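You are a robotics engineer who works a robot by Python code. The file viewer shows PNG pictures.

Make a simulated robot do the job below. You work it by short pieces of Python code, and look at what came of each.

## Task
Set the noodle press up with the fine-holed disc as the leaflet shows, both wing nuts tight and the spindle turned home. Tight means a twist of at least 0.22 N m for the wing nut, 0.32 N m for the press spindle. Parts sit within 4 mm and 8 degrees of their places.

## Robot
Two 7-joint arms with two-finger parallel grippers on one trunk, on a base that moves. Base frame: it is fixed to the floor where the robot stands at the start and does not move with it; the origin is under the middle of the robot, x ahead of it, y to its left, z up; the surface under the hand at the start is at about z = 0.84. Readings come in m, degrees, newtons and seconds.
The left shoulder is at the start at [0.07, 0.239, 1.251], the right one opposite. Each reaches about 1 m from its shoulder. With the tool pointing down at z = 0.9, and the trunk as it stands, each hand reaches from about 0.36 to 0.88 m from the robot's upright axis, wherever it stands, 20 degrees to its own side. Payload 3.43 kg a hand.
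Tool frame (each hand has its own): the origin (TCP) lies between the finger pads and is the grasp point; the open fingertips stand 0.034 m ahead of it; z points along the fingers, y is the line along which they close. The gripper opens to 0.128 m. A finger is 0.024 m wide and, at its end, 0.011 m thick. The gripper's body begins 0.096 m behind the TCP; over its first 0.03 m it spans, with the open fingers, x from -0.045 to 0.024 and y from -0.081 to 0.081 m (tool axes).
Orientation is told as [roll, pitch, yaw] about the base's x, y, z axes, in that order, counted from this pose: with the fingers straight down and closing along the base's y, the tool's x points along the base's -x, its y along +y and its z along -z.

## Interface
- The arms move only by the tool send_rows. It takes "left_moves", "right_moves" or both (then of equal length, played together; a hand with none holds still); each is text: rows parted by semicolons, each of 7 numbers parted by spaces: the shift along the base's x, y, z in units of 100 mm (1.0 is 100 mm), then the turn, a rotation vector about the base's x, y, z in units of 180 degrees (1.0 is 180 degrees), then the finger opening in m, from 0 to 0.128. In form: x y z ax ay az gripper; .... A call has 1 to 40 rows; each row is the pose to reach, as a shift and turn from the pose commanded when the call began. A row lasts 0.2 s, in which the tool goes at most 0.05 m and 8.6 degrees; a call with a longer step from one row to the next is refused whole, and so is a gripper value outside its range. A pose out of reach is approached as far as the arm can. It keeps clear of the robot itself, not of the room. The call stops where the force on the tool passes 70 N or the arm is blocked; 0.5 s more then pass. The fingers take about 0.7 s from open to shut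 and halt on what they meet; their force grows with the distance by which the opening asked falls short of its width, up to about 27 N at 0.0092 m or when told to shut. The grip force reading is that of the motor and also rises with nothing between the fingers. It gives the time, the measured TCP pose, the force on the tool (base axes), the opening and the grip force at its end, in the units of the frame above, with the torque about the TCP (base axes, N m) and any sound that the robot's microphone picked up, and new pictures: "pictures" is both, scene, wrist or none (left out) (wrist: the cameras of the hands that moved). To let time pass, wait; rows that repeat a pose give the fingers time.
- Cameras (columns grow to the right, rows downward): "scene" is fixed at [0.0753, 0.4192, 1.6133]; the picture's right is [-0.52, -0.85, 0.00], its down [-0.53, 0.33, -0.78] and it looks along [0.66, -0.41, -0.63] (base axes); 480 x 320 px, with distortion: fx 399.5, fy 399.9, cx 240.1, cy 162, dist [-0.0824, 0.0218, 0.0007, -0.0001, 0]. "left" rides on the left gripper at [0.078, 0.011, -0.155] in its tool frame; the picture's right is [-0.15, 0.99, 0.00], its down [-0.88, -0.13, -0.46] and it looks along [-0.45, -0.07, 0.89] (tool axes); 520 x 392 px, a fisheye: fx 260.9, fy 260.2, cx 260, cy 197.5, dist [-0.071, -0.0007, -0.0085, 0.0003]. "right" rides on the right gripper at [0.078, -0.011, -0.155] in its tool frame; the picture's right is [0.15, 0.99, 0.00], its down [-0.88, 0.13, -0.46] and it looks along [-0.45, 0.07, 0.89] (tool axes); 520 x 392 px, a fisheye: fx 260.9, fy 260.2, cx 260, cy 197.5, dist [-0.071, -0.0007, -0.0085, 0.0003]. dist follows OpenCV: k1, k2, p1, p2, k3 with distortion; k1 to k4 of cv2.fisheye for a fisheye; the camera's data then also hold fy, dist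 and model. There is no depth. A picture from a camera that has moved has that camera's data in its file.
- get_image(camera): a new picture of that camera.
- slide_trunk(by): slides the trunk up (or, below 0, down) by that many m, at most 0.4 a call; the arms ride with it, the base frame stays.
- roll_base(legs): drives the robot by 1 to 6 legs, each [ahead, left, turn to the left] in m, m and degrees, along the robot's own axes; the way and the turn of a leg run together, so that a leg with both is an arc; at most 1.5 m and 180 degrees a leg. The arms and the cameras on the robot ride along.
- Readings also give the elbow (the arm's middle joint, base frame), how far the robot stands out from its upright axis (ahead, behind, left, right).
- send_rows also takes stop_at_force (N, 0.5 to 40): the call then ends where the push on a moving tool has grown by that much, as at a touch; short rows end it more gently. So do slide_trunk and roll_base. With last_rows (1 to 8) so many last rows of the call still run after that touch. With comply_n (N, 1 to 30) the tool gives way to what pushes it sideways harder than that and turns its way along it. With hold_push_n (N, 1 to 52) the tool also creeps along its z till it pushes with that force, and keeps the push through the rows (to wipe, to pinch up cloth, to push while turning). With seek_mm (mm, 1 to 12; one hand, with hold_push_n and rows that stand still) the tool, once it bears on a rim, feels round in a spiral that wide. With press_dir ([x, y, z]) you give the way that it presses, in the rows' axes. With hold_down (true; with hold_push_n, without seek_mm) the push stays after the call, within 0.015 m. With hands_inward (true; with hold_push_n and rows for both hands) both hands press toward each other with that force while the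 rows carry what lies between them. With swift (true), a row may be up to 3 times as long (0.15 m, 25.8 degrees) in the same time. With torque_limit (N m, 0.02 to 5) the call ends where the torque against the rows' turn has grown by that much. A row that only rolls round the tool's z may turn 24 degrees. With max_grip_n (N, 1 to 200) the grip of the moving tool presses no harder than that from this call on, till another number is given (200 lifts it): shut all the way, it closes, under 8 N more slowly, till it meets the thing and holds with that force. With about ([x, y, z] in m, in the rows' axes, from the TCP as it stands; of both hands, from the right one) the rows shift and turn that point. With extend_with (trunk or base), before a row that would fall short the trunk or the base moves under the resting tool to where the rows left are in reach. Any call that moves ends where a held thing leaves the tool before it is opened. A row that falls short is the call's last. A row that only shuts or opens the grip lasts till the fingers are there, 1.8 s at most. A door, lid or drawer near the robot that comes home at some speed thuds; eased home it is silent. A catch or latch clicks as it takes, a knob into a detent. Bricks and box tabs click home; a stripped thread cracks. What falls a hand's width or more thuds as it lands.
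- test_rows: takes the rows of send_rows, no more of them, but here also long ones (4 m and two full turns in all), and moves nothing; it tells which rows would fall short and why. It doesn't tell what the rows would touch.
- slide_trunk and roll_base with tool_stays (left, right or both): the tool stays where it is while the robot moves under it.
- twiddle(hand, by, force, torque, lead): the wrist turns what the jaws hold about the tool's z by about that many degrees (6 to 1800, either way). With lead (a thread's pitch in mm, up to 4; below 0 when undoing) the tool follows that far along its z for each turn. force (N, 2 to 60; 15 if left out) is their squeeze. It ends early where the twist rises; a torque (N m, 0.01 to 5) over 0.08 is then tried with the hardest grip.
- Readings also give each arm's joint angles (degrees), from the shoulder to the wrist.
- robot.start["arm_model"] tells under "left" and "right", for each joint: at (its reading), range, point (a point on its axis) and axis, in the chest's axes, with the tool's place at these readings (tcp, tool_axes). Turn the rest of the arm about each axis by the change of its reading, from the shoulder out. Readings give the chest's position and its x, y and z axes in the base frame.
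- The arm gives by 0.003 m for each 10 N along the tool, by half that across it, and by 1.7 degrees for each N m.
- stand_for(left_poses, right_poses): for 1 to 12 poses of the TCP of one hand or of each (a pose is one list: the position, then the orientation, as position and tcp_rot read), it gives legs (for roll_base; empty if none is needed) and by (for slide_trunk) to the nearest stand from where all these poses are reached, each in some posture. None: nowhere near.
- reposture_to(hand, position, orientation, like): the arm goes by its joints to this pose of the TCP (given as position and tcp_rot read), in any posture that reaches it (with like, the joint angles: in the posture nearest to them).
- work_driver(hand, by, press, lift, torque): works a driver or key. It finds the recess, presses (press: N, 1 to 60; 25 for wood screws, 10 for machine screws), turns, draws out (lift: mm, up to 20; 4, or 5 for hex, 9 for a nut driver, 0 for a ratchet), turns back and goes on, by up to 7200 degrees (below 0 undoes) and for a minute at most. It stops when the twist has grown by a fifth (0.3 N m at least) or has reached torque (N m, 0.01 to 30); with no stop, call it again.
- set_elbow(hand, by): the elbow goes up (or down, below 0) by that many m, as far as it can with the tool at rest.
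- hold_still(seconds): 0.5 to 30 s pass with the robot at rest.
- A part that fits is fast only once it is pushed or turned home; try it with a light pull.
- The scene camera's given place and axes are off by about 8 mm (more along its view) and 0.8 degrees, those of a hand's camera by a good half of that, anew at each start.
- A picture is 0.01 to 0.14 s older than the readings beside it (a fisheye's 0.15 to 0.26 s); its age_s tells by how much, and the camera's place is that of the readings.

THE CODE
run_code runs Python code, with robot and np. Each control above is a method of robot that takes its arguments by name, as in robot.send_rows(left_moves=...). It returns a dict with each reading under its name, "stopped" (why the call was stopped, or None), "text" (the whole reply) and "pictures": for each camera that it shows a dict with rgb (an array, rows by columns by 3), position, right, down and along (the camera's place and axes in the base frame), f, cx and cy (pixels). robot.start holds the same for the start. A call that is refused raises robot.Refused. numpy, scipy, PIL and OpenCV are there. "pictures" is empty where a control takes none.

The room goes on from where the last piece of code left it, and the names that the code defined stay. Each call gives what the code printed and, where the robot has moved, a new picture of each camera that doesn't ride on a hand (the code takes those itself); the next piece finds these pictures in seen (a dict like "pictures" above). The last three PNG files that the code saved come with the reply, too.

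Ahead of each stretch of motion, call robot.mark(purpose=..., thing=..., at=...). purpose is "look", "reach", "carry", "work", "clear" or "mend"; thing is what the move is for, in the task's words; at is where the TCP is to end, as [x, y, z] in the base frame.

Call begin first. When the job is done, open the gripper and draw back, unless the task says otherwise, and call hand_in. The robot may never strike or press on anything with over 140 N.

Request:
begin()

```text
The code runs in /workdir/runs/start0.
time_s: 0.0
left_position: [0.5989, 0.3515, 1.2113]
left_tcp_rot: [-0.1, 0.1, 0.1]
left_wrist_force: [-1.0, 0.2, 0.2]
left_moment: [0.03, -0.01, 0.0]
left_opening: 0.1282
left_grasp_force: 0.0
left_joint angles: [98.0, 50.4, -70.3, 94.7, -82.2, 115.1, -133.1]
left_elbow: [0.3608, 0.5485, 1.3052]
right_position: [0.4994, -0.1517, 1.21]
right_tcp_rot: [0.1, 0.1, -0.1]
right_wrist_force: [-0.6, 0.8, -0.4]
right_moment: [0.0, 0.04, -0.01]
right_opening: 0.1282
right_grasp_force: 0.0
right_joint angles: [111.4, 37.0, -85.5, 114.3, -67.2, 98.4, -100.3]
right_elbow: [0.4034, -0.4694, 1.3858]
trunk travel left (down, up): [-0.731, 0.209]
robot x, y, heading: [-0.0017, 0.0029, 0.0]
stands out: [0.656, 0.299, 0.634, 0.54]
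chest position: [0.006, -0.0001, 1.2511]
chest axes: [[1.0, 0.0, -0.0041], [0.0, 1.0, -0.0006], [0.0041, 0.0006, 1.0]]
at 0 s; pictures: scene
```

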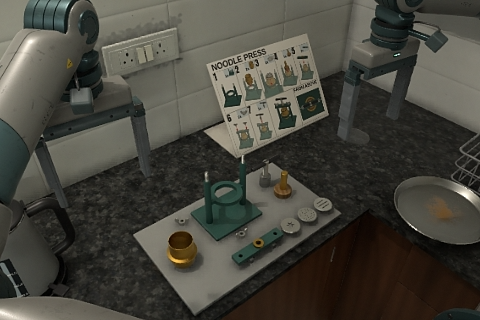

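```python
import numpy as np, cv2
from PIL import Image
print(robot.start.keys())
for k,v in robot.start.items():
    if k not in('pictures','text'): print(k, v)
def save(img,name,s=1):
    im=Image.fromarray(img)
    if s!=1: im=im.resize((int(im.width*s),int(im.height*s)),Image.LANCZOS)
    im.save(name)
P={}
for c in ['scene','left','right']:
    r=robot.get_image(camera=c)
    print(r.keys())
    p=r['pictures'][c] if 'pictures' in r else r
    P[c]=p
    print({k:v for k,v in p.items() if k!='rgb'})
    save(p['rgb'],c+'.png',2.5)
```

```text
dict_keys(['stopped', 'text', 'time_s', 'left_position', 'left_tcp_rot', 'left_wrist_force', 'left_moment', 'left_opening', 'left_grasp_force', 'left_joint angles', 'left_elbow', 'right_position', 'right_tcp_rot', 'right_wrist_force', 'right_moment', 'right_opening', 'right_grasp_force', 'right_joint angles', 'right_elbow', 'trunk travel left (down, up)', 'robot x, y, heading', 'stands out', 'chest position', 'chest axes', 'pictures', 'arm_model'])
stopped None
time_s 0.0
left_position [0.5989, 0.3515, 1.2113]
left_tcp_rot [-0.1, 0.1, 0.1]
left_wrist_force [-1.0, 0.2, 0.2]
left_moment [0.03, -0.01, 0.0]
left_opening 0.1282
left_grasp_force 0.0
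left_joint angles [98.0, 50.4, -70.3, 94.7, -82.2, 115.1, -133.1]
left_elbow [0.3608, 0.5485, 1.3052]
right_position [0.4994, -0.1517, 1.21]
right_tcp_rot [0.1, 0.1, -0.1]
right_wrist_force [-0.6, 0.8, -0.4]
right_moment [0.0, 0.04, -0.01]
right_opening 0.1282
right_grasp_force 0.0
right_joint angles [111.4, 37.0, -85.5, 114.3, -67.2, 98.4, -100.3]
right_elbow [0.4034, -0.4694, 1.3858]
trunk travel left (down, up) [-0.731, 0.209]
robot x, y, heading [-0.0017, 0.0029, 0.0]
stands out [0.656, 0.299, 0.634, 0.54]
chest position [0.006, -0.0001, 1.2511]
chest axes [[1.0, 0.0, -0.0041], [0.0, 1.0, -0.0006], [0.0041, 0.0006, 1.0]]
arm_model {'left': {'at': [98.0, 50.44, -70.28, 94.7, -82.25, 115.1, -133.06], 'range': [[-66.0, 170.0], [-23.0, 147.0], [-147.0, 147.0], [2.0, 144.0], [-164.0, 164.0], [-115.0, 115.0], [-172.0, 172.0]], 'point': [[0.0648, 0.1625, 0.0007], [0.0648, 0.2387, 0.0008], [0.1458, 0.3378, 0.0126], [0.3567, 0.5494, 0.0543], [0.4454, 0.5017, 0.1046], [0.5864, 0.3504, 0.2027], [0.5868, 0.3504, 0.1477]], 'axis': [[0.0, -1.0, -0.0006], [-0.1432, -0.0006, 0.9897], [-0.6303, -0.771, -0.0917], [0.3922, -0.2143, -0.8946], [-0.6161, 0.661, -0.4285], [0.7298, 0.6837, 0.0054], [-0.0072, -0.0002, 1.0]], 'slides': [False, False, False, False, False, False, False], 'tcp': [0.5881, 0.3504, -0.0333], 'tool_axes': [[-1.0, -0.0013, -0.0072], [-0.0013, 1.0, 0.0002], [0.0072, 0.0002, -1.0]]}, 'right': {'at': [111.43, 36.98, -85.45, 114.29, -67.18, 98.41, -100.28], 'range': [[-66.0, 170.0], [-23.0, 147.0], [-147.0, 147.0], [2.0, 144.0], [-164.0, 164.0], [-115.0, 115.0], [-172.0, 172.0]], 'point': [[0.0648, -0.164, 0.0005], [0.0648, -0.2402, 0.0005], [0.1603, -0.3175, 0.0383], [0.4001, -0.472, 0.1363], [0.4483, -0.3744, 0.165], [0.4885, -0.1516, 0.1989], [0.4889, -0.1516, 0.1439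]], 'axis': [[0.0, -1.0, -0.0006], [0.3691, 0.0006, -0.9294], [0.7424, -0.6017, 0.2945], [-0.4123, -0.0639, 0.9088], [0.176, 0.9732, 0.1482], [-0.9838, 0.1789, -0.0069], [0.0072, 0.0007, -1.0]], 'slides': [False, False, False, False, False, False, False], 'tcp': [0.4902, -0.1515, -0.0371], 'tool_axes': [[-1.0, 0.0005, -0.0072], [0.0005, 1.0, 0.0007], [0.0072, 0.0007, -1.0]]}}
dict_keys(['stopped', 'text', 'taken', 'pictures'])
{'position': array([0.0753, 0.4192, 1.6133]), 'right': array([-0.5246, -0.8514,  0.    ]), 'down': array([-0.5346,  0.3294, -0.7783]), 'along': array([ 0.6626, -0.4083, -0.6279]), 'f': 399.5, 'cx': 240.1, 'cy': 162.0, 'fy': 399.9, 'dist': array([-0.0824,  0.0218,  0.0007, -0.0001,  0.    ]), 'model': 'radial', 'age_s': 0.06}
dict_keys(['stopped', 'text', 'taken', 'pictures'])
{'position': array([0.5208, 0.3627, 1.3664]), 'right': array([ 1.438e-01,  9.896e-01, -3.000e-04]), 'down': array([ 0.8818, -0.128 ,  0.4539]), 'along': array([ 0.4492, -0.0655, -0.891 ]), 'f': 260.9, 'cx': 260.0, 'cy': 197.5, 'fy': 260.2, 'dist': array([-0.071 , -0.0007, -0.0085,  0.0003]), 'model': 'fisheye', 'age_s': 0.189}
dict_keys(['stopped', 'text', 'taken', 'pictures'])
{'position': array([ 0.4221, -0.1619,  1.365 ]), 'right': array([-1.467e-01,  9.892e-01, -6.000e-04]), 'down': array([0.8813, 0.131 , 0.4541]), 'along': array([ 0.4493,  0.0661, -0.8909]), 'f': 260.9, 'cx': 260.0, 'cy': 197.5, 'fy': 260.2, 'dist': array([-0.071 , -0.0007, -0.0085,  0.0003]), 'model': 'fisheye', 'age_s': 0.181}
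at 0 s; pictures: scene.png, left.png, right.png
```

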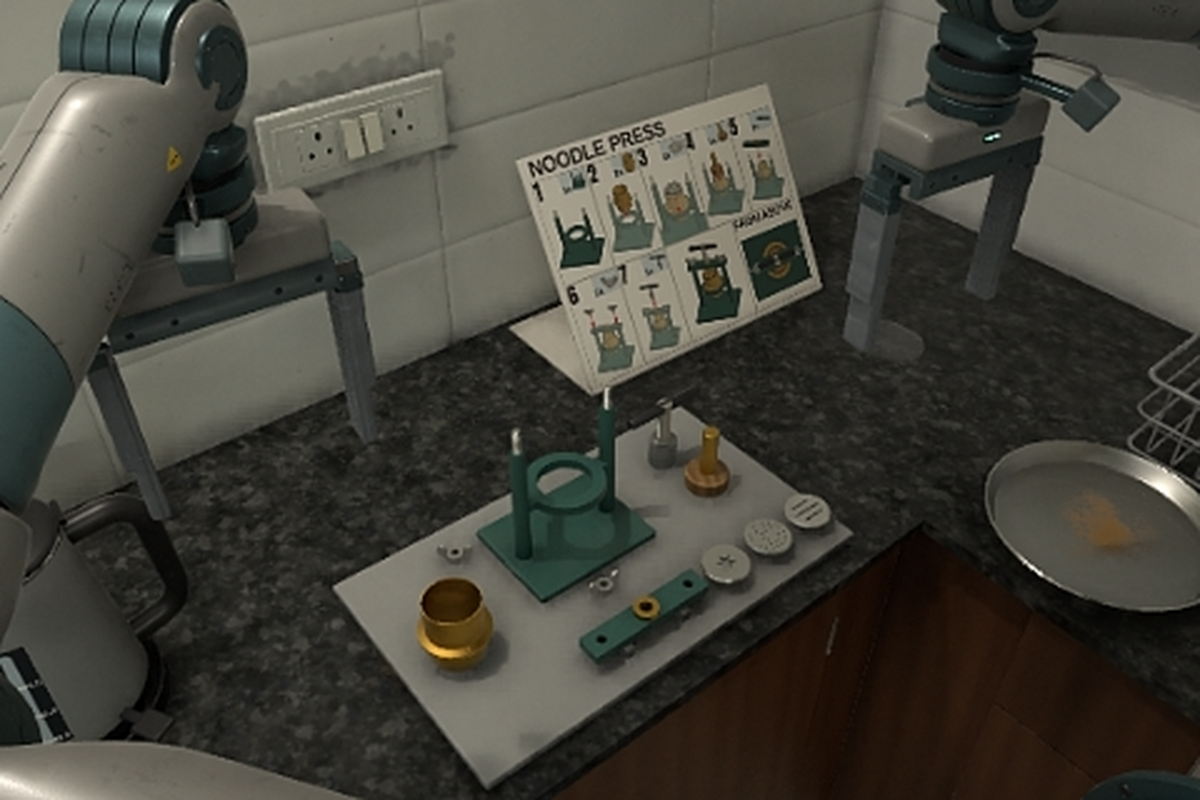

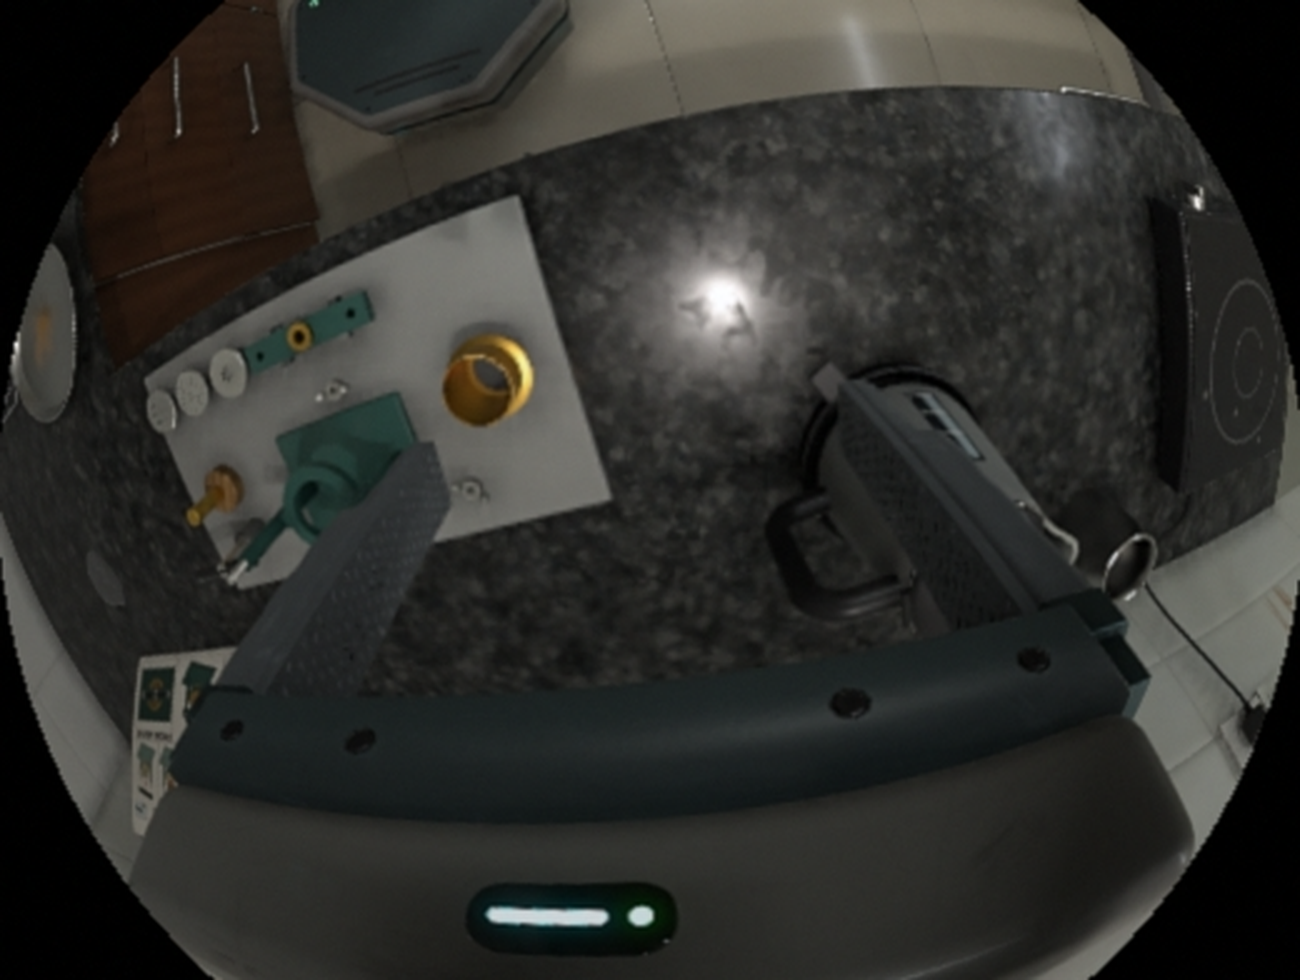

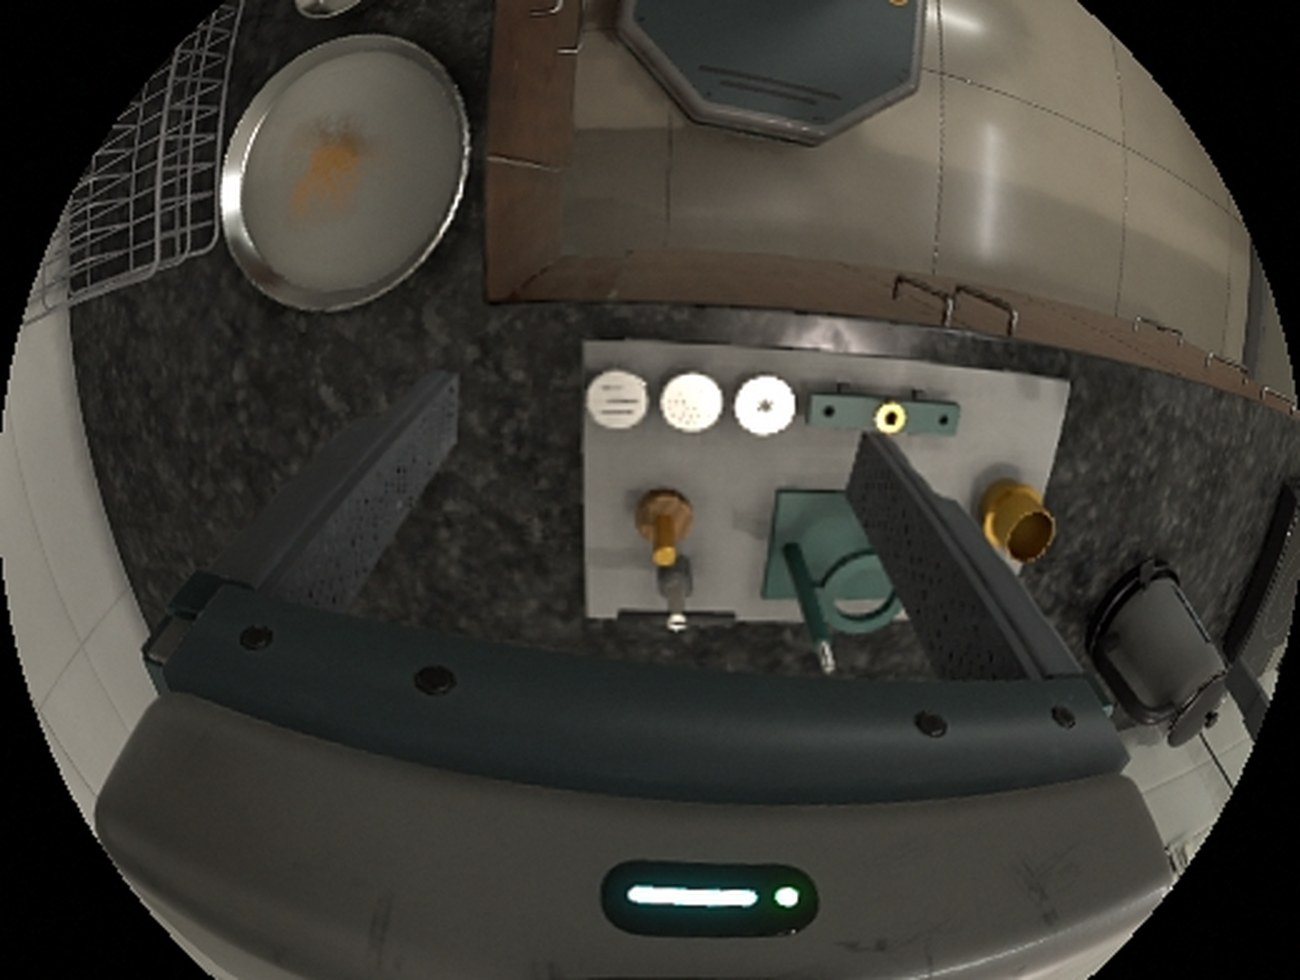

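```python
def grab(c,n=1):
    ims=[]
    for i in range(n):
        p=robot.get_image(camera=c)['pictures'][c]
        ims.append(p['rgb'].astype(np.float32))
    p=dict(p); p['rgb']=np.clip(np.mean(ims,0)+.5,0,255).astype(np.uint8); 
    p['sd']=float(np.std(ims,0).mean())
    return p
def crop(p,box,name,s=6,gain=1.0,grid=0):
    x0,y0,x1,y1=[int(v) for v in box]
    im=p['rgb'][y0:y1,x0:x1].astype(np.float32)*gain
    im=np.clip(im,0,255).astype(np.uint8)
    im=cv2.resize(im,None,fx=s,fy=s,interpolation=cv2.INTER_CUBIC)
    if grid:
        for x in range((x0//grid+1)*grid,x1,grid):
            X=int((x-x0+.5)*s); cv2.line(im,(X,0),(X,8),(255,0,0),1); cv2.putText(im,str(x),(X-12,20),0,.4,(255,60,60),1)
        for y in range((y0//grid+1)*grid,y1,grid):
            Y=int((y-y0+.5)*s); cv2.line(im,(0,Y),(8,Y),(255,0,0),1); cv2.putText(im,str(y),(10,Y+4),0,.4,(255,60,60),1)
    Image.fromarray(im).save(name); return im
S0=grab('scene',12); L0=grab('left',8); R0=grab('right',8)
print(S0['sd'],L0['sd'])
crop(S0,(200,28,335,162),'a.png',8,1.3)
crop(S0,(150,145,345,290),'b.png',7,1.4,10)
```

```text
0.7334282994270325 1.7762900590896606
at 0 s; pictures: a.png, b.png
```

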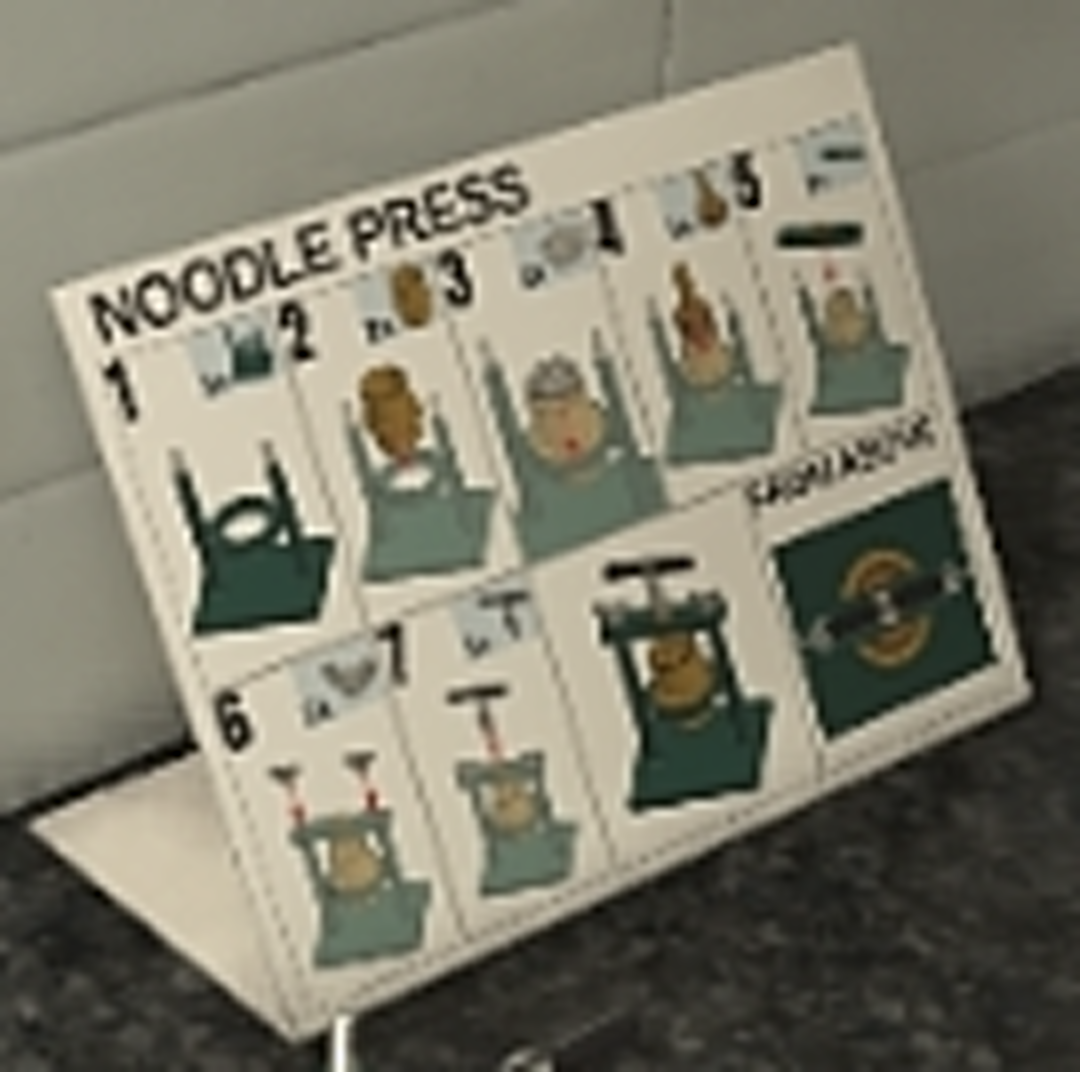

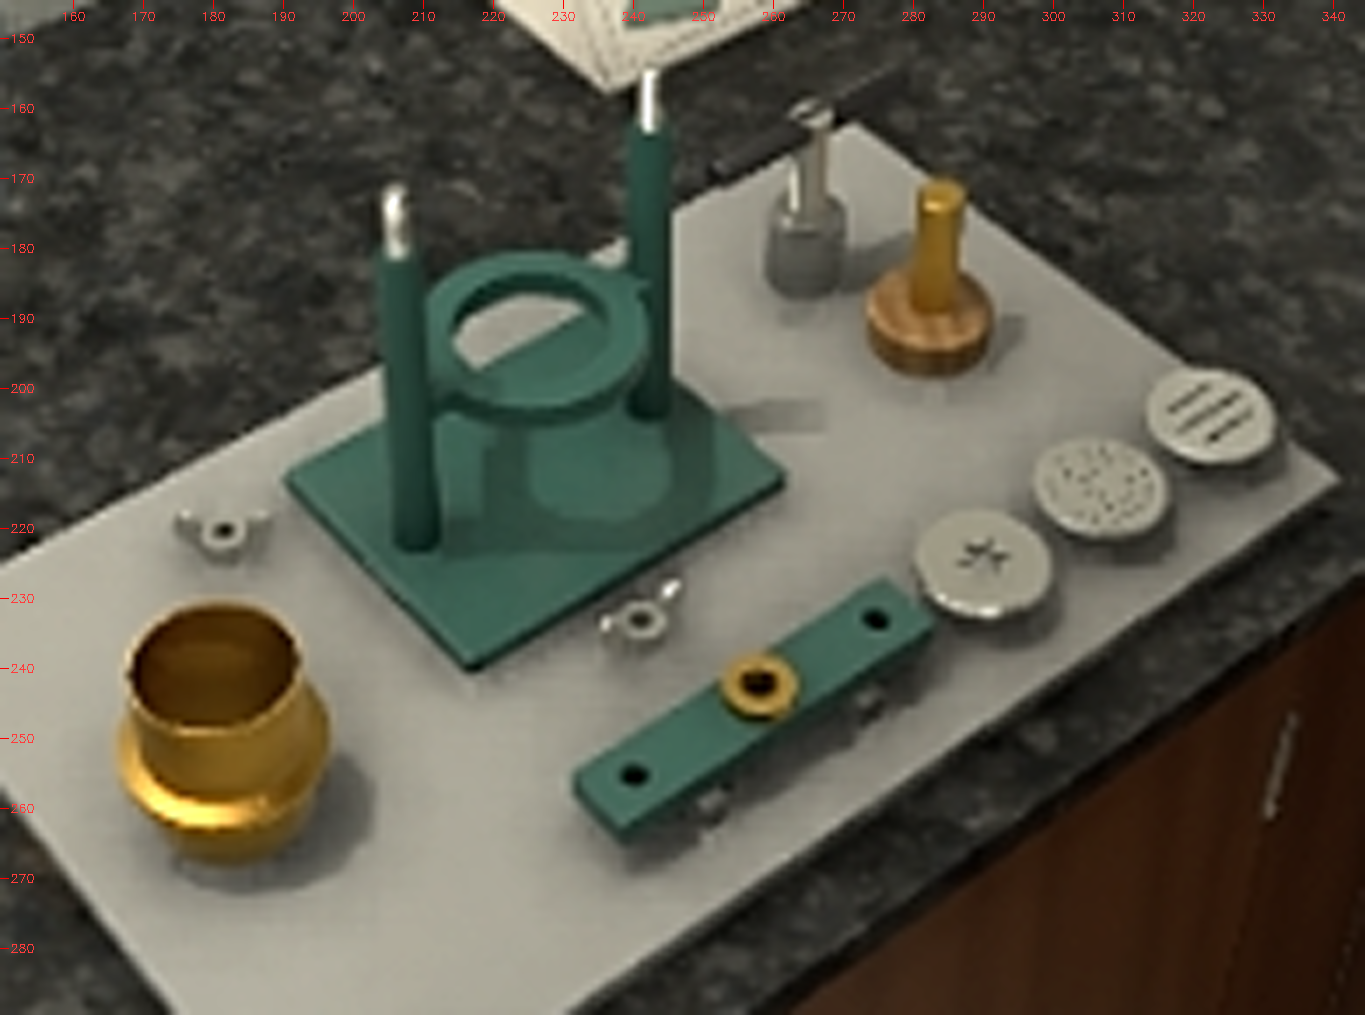

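```python
src=np.float32([[200+50/8,28+288/8],[200+853/8,28+42/8],[200+1032/8,28+692/8],[200+295/8,28+1042/8]])-0.5
dst=np.float32([[0,0],[1500,0],[1500,1060],[0,1060]])
H=cv2.getPerspectiveTransform(src,dst)
im=cv2.warpPerspective(S0['rgb'],H,(1500,1060),flags=cv2.INTER_LANCZOS4)
save(np.clip(im*1.4,0,255).astype(np.uint8),'a.png')
crop(L0,(50,70,250,245),'b.png',6,1.4,10)
crop(R0,(225,130,435,275),'c.png',6,1.1,10)
```

```text
at 0 s; pictures: a.png, b.png, c.png
```

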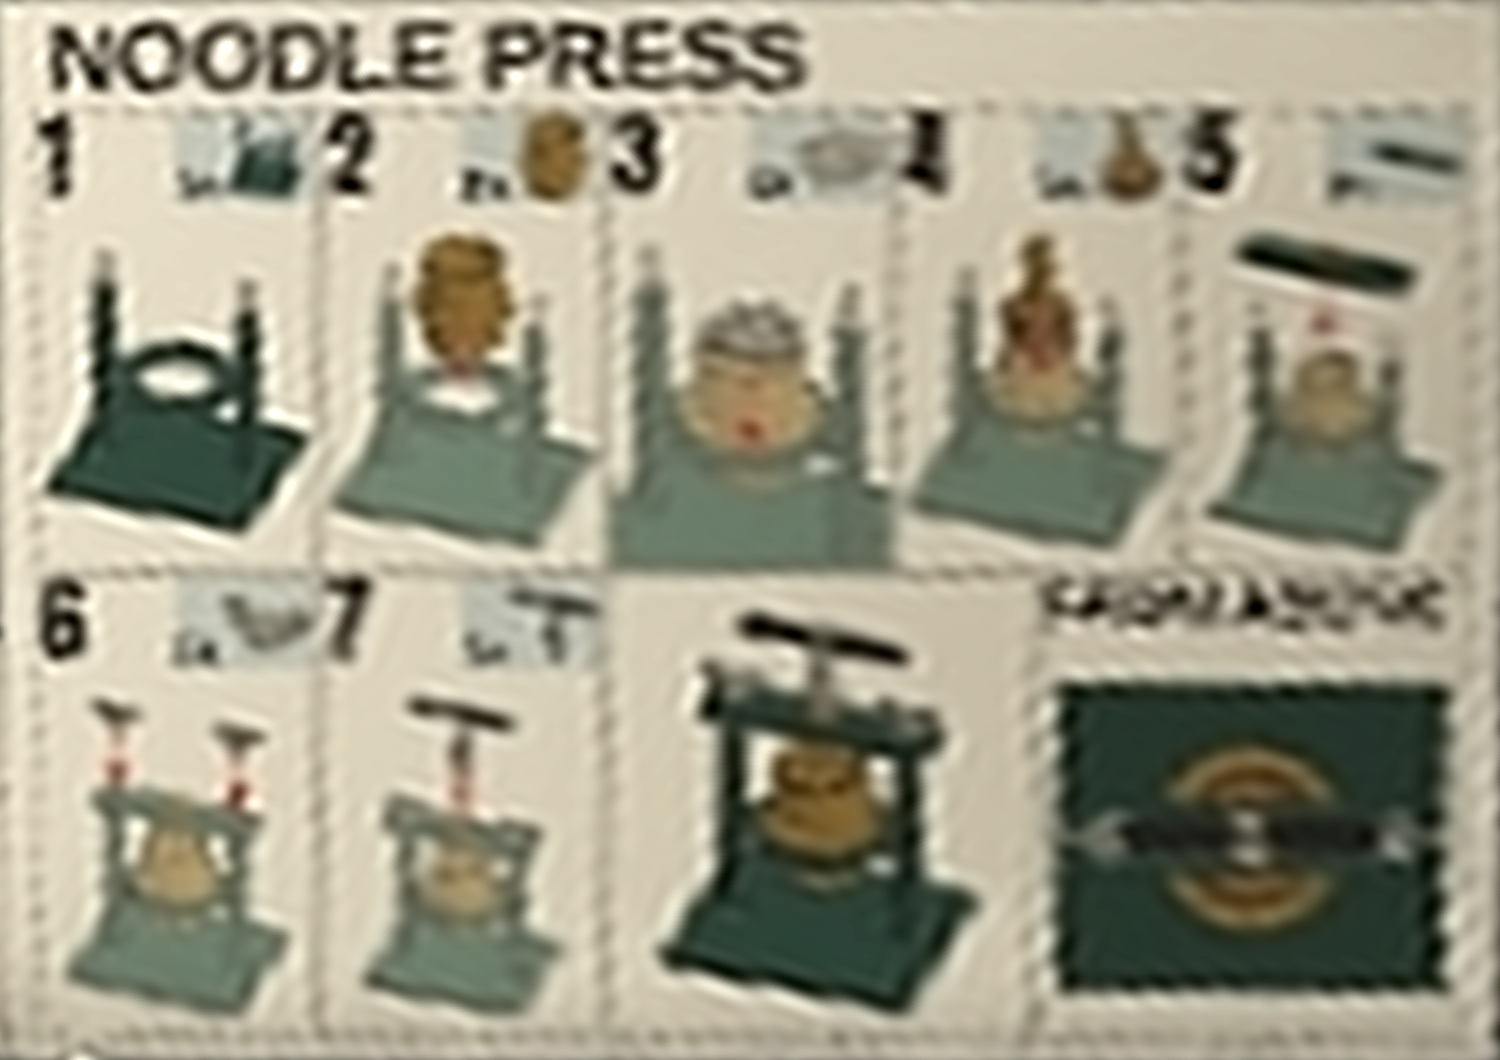

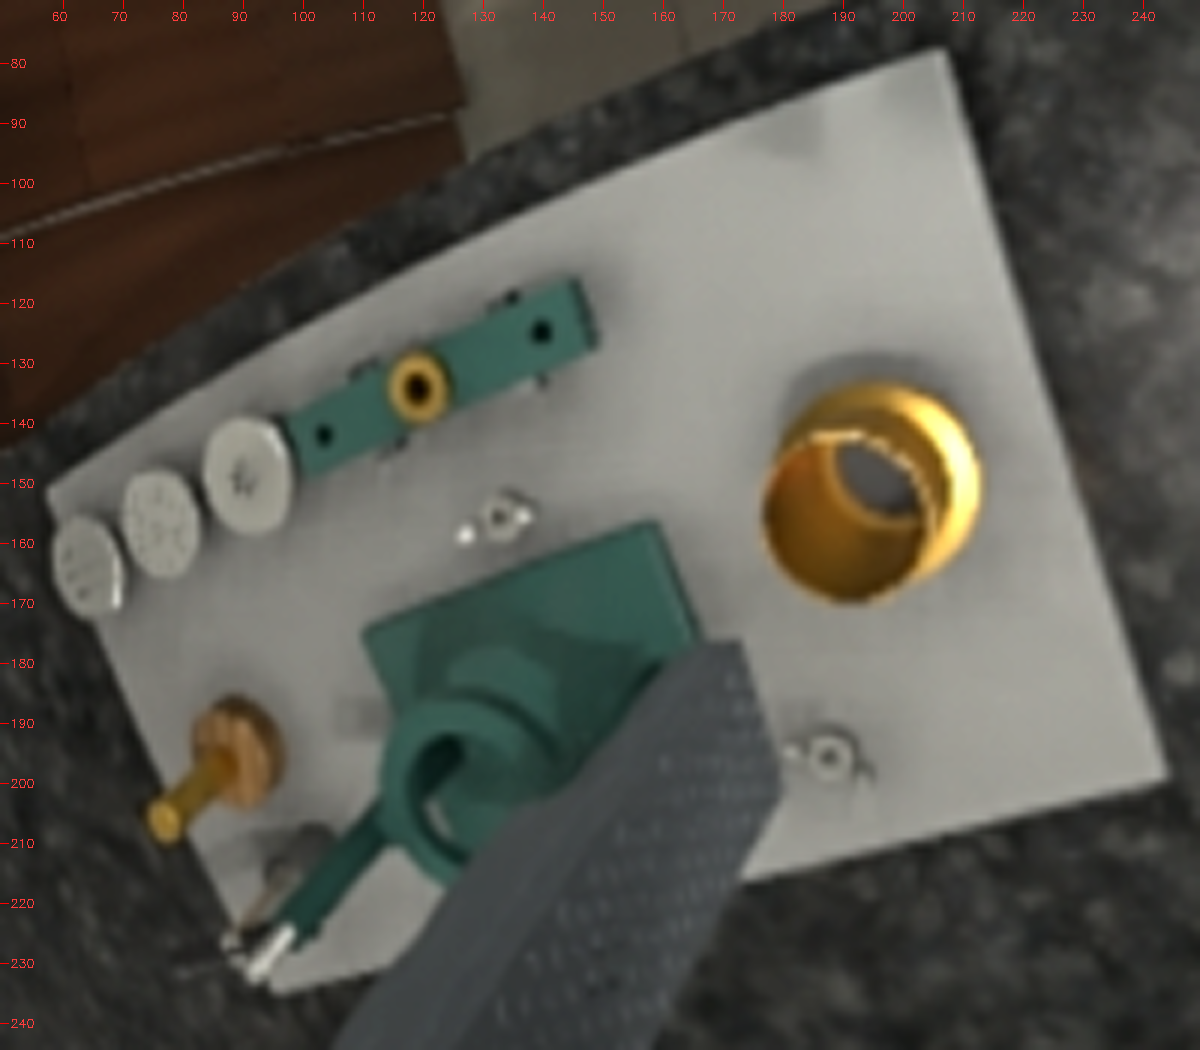

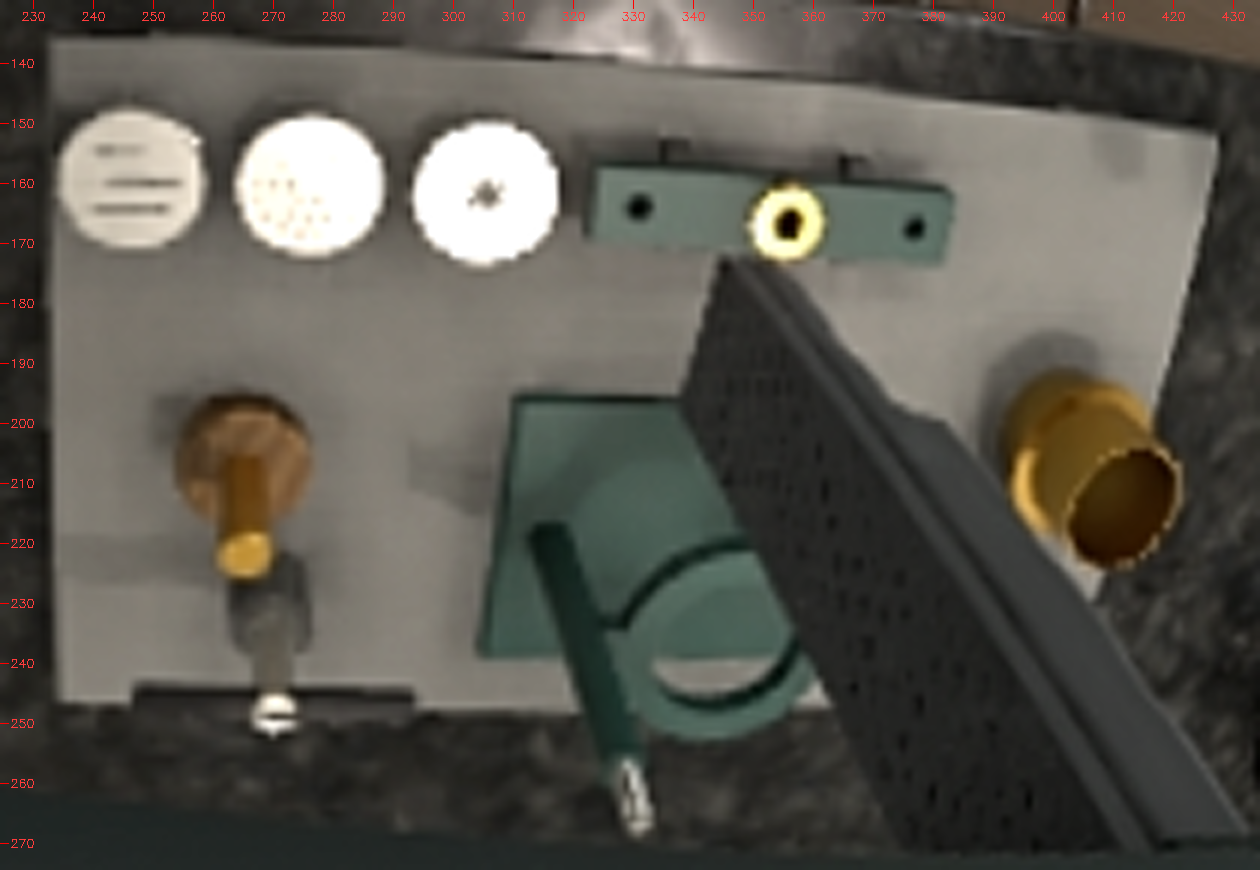

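```python
from scipy.optimize import least_squares
from scipy.spatial.transform import Rotation as Rot
def camR(p):
    M=np.array([p['right'],p['down'],p['along']],float)
    U,_,V=np.linalg.svd(M); return U@V
def proj(p,X):
    X=np.atleast_2d(np.array(X,float)); c=(X-p['position'])@camR(p).T
    d=p['dist']
    if p['model']=='fisheye':
        r=np.hypot(c[:,0],c[:,1]); th=np.arctan2(r,c[:,2])
        td=th*(1+d[0]*th**2+d[1]*th**4+d[2]*th**6+d[3]*th**8)
        x=c[:,0]*td/np.maximum(r,1e-12); y=c[:,1]*td/np.maximum(r,1e-12)
    else:
        a=c[:,0]/c[:,2]; b=c[:,1]/c[:,2]; r2=a*a+b*b
        k=1+d[0]*r2+d[1]*r2**2+d[4]*r2**3
        x=a*k+2*d[2]*a*b+d[3]*(r2+2*a*a); y=b*k+d[2]*(r2+2*b*b)+2*d[3]*a*b
    return np.stack([p['f']*x+p['cx'],p['fy']*y+p['cy']],1)
def ray(p,uv):
    K=np.array([[p['f'],0,p['cx']],[0,p['fy'],p['cy']],[0,0,1.]])
    q=np.array(uv,float).reshape(-1,1,2)
    if p['model']=='fisheye': n=cv2.fisheye.undistortPoints(q,K,np.array(p['dist'],float))
    else: n=cv2.undistortPoints(q,K,np.array(p['dist'],float))
    n=n.reshape(-1,2); v=np.c_[n,np.ones(len(n))]@camR(p)
    v/=np.linalg.norm(v,axis=1)[:,None]
    return v[0] if len(v)==1 else v
def onz(p,uv,z):
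    v=np.atleast_2d(ray(p,uv)); t=(z-p['position'][2])/v[:,2]
    o=p['position']+v*t[:,None]; return o[0] if len(o)==1 else o
def tri(obs):
    A=np.zeros((3,3));b=np.zeros(3)
    for p,uv in obs:
        v=ray(p,uv);M=np.eye(3)-np.outer(v,v);A+=M;b+=M@p['position']
    return np.linalg.solve(A,b)
def cv_(x0,y0,s): return lambda X,Y:np.array([x0+X/s-.5,y0+Y/s-.5])
s_=cv_(150,145,7); l_=cv_(50,70,6); r_=cv_(225,130,6); sf=cv_(0,0,2.5)
O={'matFR':dict(S=s_(855,122),L=l_(275,995),R=r_(57,702)),
'matNR':dict(S=s_(1340,480),L=l_(47,490),R=r_(50,40)),
'matFL':dict(S=sf(334,586),L=l_(1168,775)),
'matNL':dict(S=sf(489,787),L=l_(945,48),R=r_(1218,135)),
'studR':dict(S=s_(650,74),L=l_(255,972),R=r_(638,828)),
'holeL':dict(S=s_(634,775),L=l_(541,331),R=r_(915,228)),
'holeR':dict(S=s_(876,620),L=l_(324,434),R=r_(639,206)),
'holeC':dict(S=s_(760,682),L=l_(418,388),R=r_(789,224)),
'star':dict(S=s_(983,557),L=l_(246,478),R=r_(486,194)),
'fine':dict(S=s_(1100,485),L=l_(160,524),R=r_(310,186)),
'slot':dict(S=s_(1211,413),L=l_(87,567),R=r_(132,180)),
'nutA':dict(S=s_(224,530),L=l_(828,757)),
'nutB':dict(S=s_(640,620),L=l_(502,517)),
'plung':dict(S=s_(941,192),L=l_(165,822),R=r_(245,555)),
'spin':dict(S=s_(811,110),R=r_(275,714)),
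'baseNL':dict(S=s_(472,662),L=l_(655,522)),
'baseNR':dict(S=s_(786,474),L=l_(362,633),R=r_(515,400)),
'barrel':dict(S=s_(214,668),L=l_(848,518),R=r_(1124,508))}
C0=dict(S=S0,L=L0,R=R0)
np.set_printoptions(precision=4,suppress=True,linewidth=150)
for k,o in O.items():
    X=tri([(C0[c],uv) for c,uv in o.items()])
    print(k,X,[np.round(proj(C0[c],X)[0]-uv,1) for c,uv in o.items()])
def adj(p,d):
    q=dict(p); R=camR(p)
    q['position']=p['position']+R.T@d[:3]
    R2=Rot.from_rotvec(d[3:6]).as_matrix()@R
    q['right'],q['down'],q['along']=R2; return q
names=list(O)
def res(x):
    out=[]
    cs={c:adj(C0[c],x[6*i:6*i+6]) for i,c in enumerate('SLR')}
    for j,k in enumerate(names):
        for c,uv in O[k].items(): out+=list((proj(cs[c],x[18+3*j:21+3*j])[0]-uv)/.4)
    for i,(a,b) in enumerate([(.006,.008),(.003,.005),(.003,.005)]):
        out+=list(x[6*i:6*i+3]/a)+list(x[6*i+3:6*i+6]/b)
    return np.array(out)
x0=np.r_[np.zeros(18),np.concatenate([tri([(C0[c],uv) for c,uv in O[k].items()]) for k in names])]
so=least_squares(res,x0); print(so.cost); print(so.x[:18].reshape(3,6))
for j,k in enumerate(names): print(k,so.x[18+3*j:21+3*j])
```

```text
matFR [ 0.8295 -0.1659  0.8534] [array([ 2.1, -1.4]), array([ 1.7, -1.5]), array([0.6, 1.4])]
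matNR [ 0.5548 -0.196   0.8551] [array([ 2.5, -1.2]), array([ 1.4, -1.5]), array([0.9, 2.3])]
matFL [0.7796 0.2951 0.8483] [array([ 2.2, -1.1]), array([ 2.6, -0.4])]
matNL [0.4993 0.2644 0.8523] [array([ 1.5, -1. ]), array([ 1.8, -2.2]), array([-0.6,  1.3])]
studR [0.7152 0.0124 1.0285] [array([ 2.2, -1.8]), array([ 2.5, -1.4]), array([0.8, 0.7])]
holeL [0.5614 0.1135 0.8806] [array([ 2.3, -1.1]), array([ 2.3, -1.9]), array([0. , 1.7])]
holeR [0.5741 0.0071 0.8798] [array([ 2.5, -1. ]), array([ 2. , -1.8]), array([0.3, 2.2])]
holeC [0.5678 0.0603 0.8868] [array([ 2.2, -1. ]), array([ 2. , -1.8]), array([0.1, 1.9])]
star [ 0.5813 -0.0449  0.8741] [array([ 2.4, -0.8]), array([ 1.6, -1.7]), array([0.4, 2.4])]
fine [ 0.5878 -0.1037  0.8734] [array([ 2.4, -1. ]), array([ 1.6, -1.6]), array([0.6, 2.2])]
slot [ 0.5944 -0.1624  0.8737] [array([ 2.3, -0.9]), array([ 1.3, -1.4]), array([0.7, 2.3])]
nutA [0.7406 0.1772 0.8718] [array([ 1.9, -2. ]), array([ 2.8, -1.4])]
nutB [0.626  0.0735 0.8728] [array([ 1.4, -2. ]), array([ 2.2, -1.4])]
plung [ 0.6985 -0.1088  0.9303] [array([ 2.4, -0.7]), array([ 1.6, -1.2]), array([0.8, 2.2])]
spin [ 0.7642 -0.0888  0.9279] [array([0.7, 1. ]), array([0.1, 1.5])]
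baseNL [0.6427 0.1316 0.8676] [array([ 1.3, -1.5]), array([ 1.9, -1. ])]
baseNR [ 0.6595 -0.0145  0.8645] [array([ 2.5, -0.9]), array([ 2. , -1.4]), array([0.5, 1.9])]
barrel [0.638  0.2239 0.9252] [array([ 2.1, -1.2]), array([ 2.7, -1.9]), array([-0.2,  1.1])]
13.248661691058592
[[ 0.0034 -0.0022 -0.0027 -0.0031 -0.0066 -0.0049]
 [-0.0001 -0.0009 -0.0004 -0.0051 -0.0011 -0.0006]
 [ 0.0003  0.0012  0.0015  0.0038  0.0031  0.0017]]
matFR [ 0.8263 -0.1688  0.857 ]
matNR [ 0.5533 -0.1993  0.8565]
matFL [0.7675 0.2928 0.8646]
matNL [0.4991 0.2609 0.8539]
studR [0.7132 0.0083 1.0309]
holeL [0.5605 0.1098 0.8825]
holeR [0.5728 0.0036 0.8819]
holeC [0.5667 0.0567 0.8888]
star [ 0.5797 -0.0482  0.8763]
fine [ 0.5862 -0.1069  0.8756]
slot [ 0.5925 -0.1654  0.8761]
nutA [0.7375 0.1731 0.8743]
nutB [0.6247 0.0675 0.8706]
plung [ 0.696  -0.1121  0.933 ]
spin [ 0.7536 -0.0925  0.9424]
baseNL [0.6402 0.1274 0.8685]
baseNR [ 0.6578 -0.018   0.867 ]
barrel [0.6369 0.2198 0.9274]
at 0 s; pictures: none, as the robot has not moved
```

```python
CAL={'S':so.x[0:6].copy(),'L':so.x[6:12].copy(),'R':so.x[12:18].copy()}
PT={k:so.x[18+3*j:21+3*j].copy() for j,k in enumerate(names)}
def circ(c,r,n=72,a0=0,a1=360):
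    a=np.radians(np.linspace(a0,a1,n)); return np.c_[c[0]+r*np.cos(a),c[1]+r*np.sin(a),np.full(n,c[2])]
def over(p,box,name,curves,s=8,gain=1.3,grid=10):
    im=crop(p,box,name,s,gain,grid).copy()
    cols=[(255,0,0),(0,255,255),(255,0,255),(0,255,0),(60,120,255),(255,255,0)]
    for i,c in enumerate(curves):
        uv=proj(p,c); q=(uv-np.array([int(box[0]),int(box[1])])+.5)*s
        for a in q:
            if np.all(np.abs(a)<5000): cv2.circle(im,(int(round(a[0]-.5)),int(round(a[1]-.5))),1 if len(q)>1 else 3,cols[i%6],-1)
    Image.fromarray(im).save(name); return im
Sa,La,Ra=[adj(C0[c],CAL[c]) for c in 'SLR']
def zon(p,uv,xy):
    v=ray(p,uv); o=p['position']; t=np.dot(np.array(xy)[:2]-o[:2],v[:2])/np.dot(v[:2],v[:2]); return o+t*v
studL=onz(Sa,s_(395,190),1.031); print(studL, np.linalg.norm(studL-PT['studR']))
cen=(studL+PT['studR'])/2; print(cen)
print('ring top',zon(Sa,s_(531,331),cen),'post top',zon(Sa,s_(399,255),studL),'post foot',zon(Sa,s_(417,537),studL))
b=PT['barrel']; pl=PT['plung']; f=PT['fine']; sp=PT['spin']
M=[circ(b,.027),circ([b[0],b[1],.892],.035),circ([b[0],b[1],.856],.027),circ([cen[0],cen[1],.948],.029),circ([cen[0],cen[1],.948],.041),
circ(f,.0245),circ(pl,.009),circ([pl[0],pl[1],.872],.0245),circ([pl[0],pl[1],.856],.0245),circ([sp[0],sp[1],.856],.016),circ([sp[0],sp[1],.886],.016)]
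over(Sa,(160,145,340,275),'a.png',M,8);over(La,(50,100,230,240),'b.png',M,7);over(Ra,(225,130,435,275),'c.png',M,6,1.1);
```

```text
[0.7033 0.1126 1.031 ] 0.1048030691121688
[0.7082 0.0605 1.0309]
ring top [0.7084 0.0608 0.9388] post top [0.7033 0.1128 1.0029] post foot [0.7036 0.1134 0.8668]
at 0 s; pictures: a.png, b.png, c.png
```

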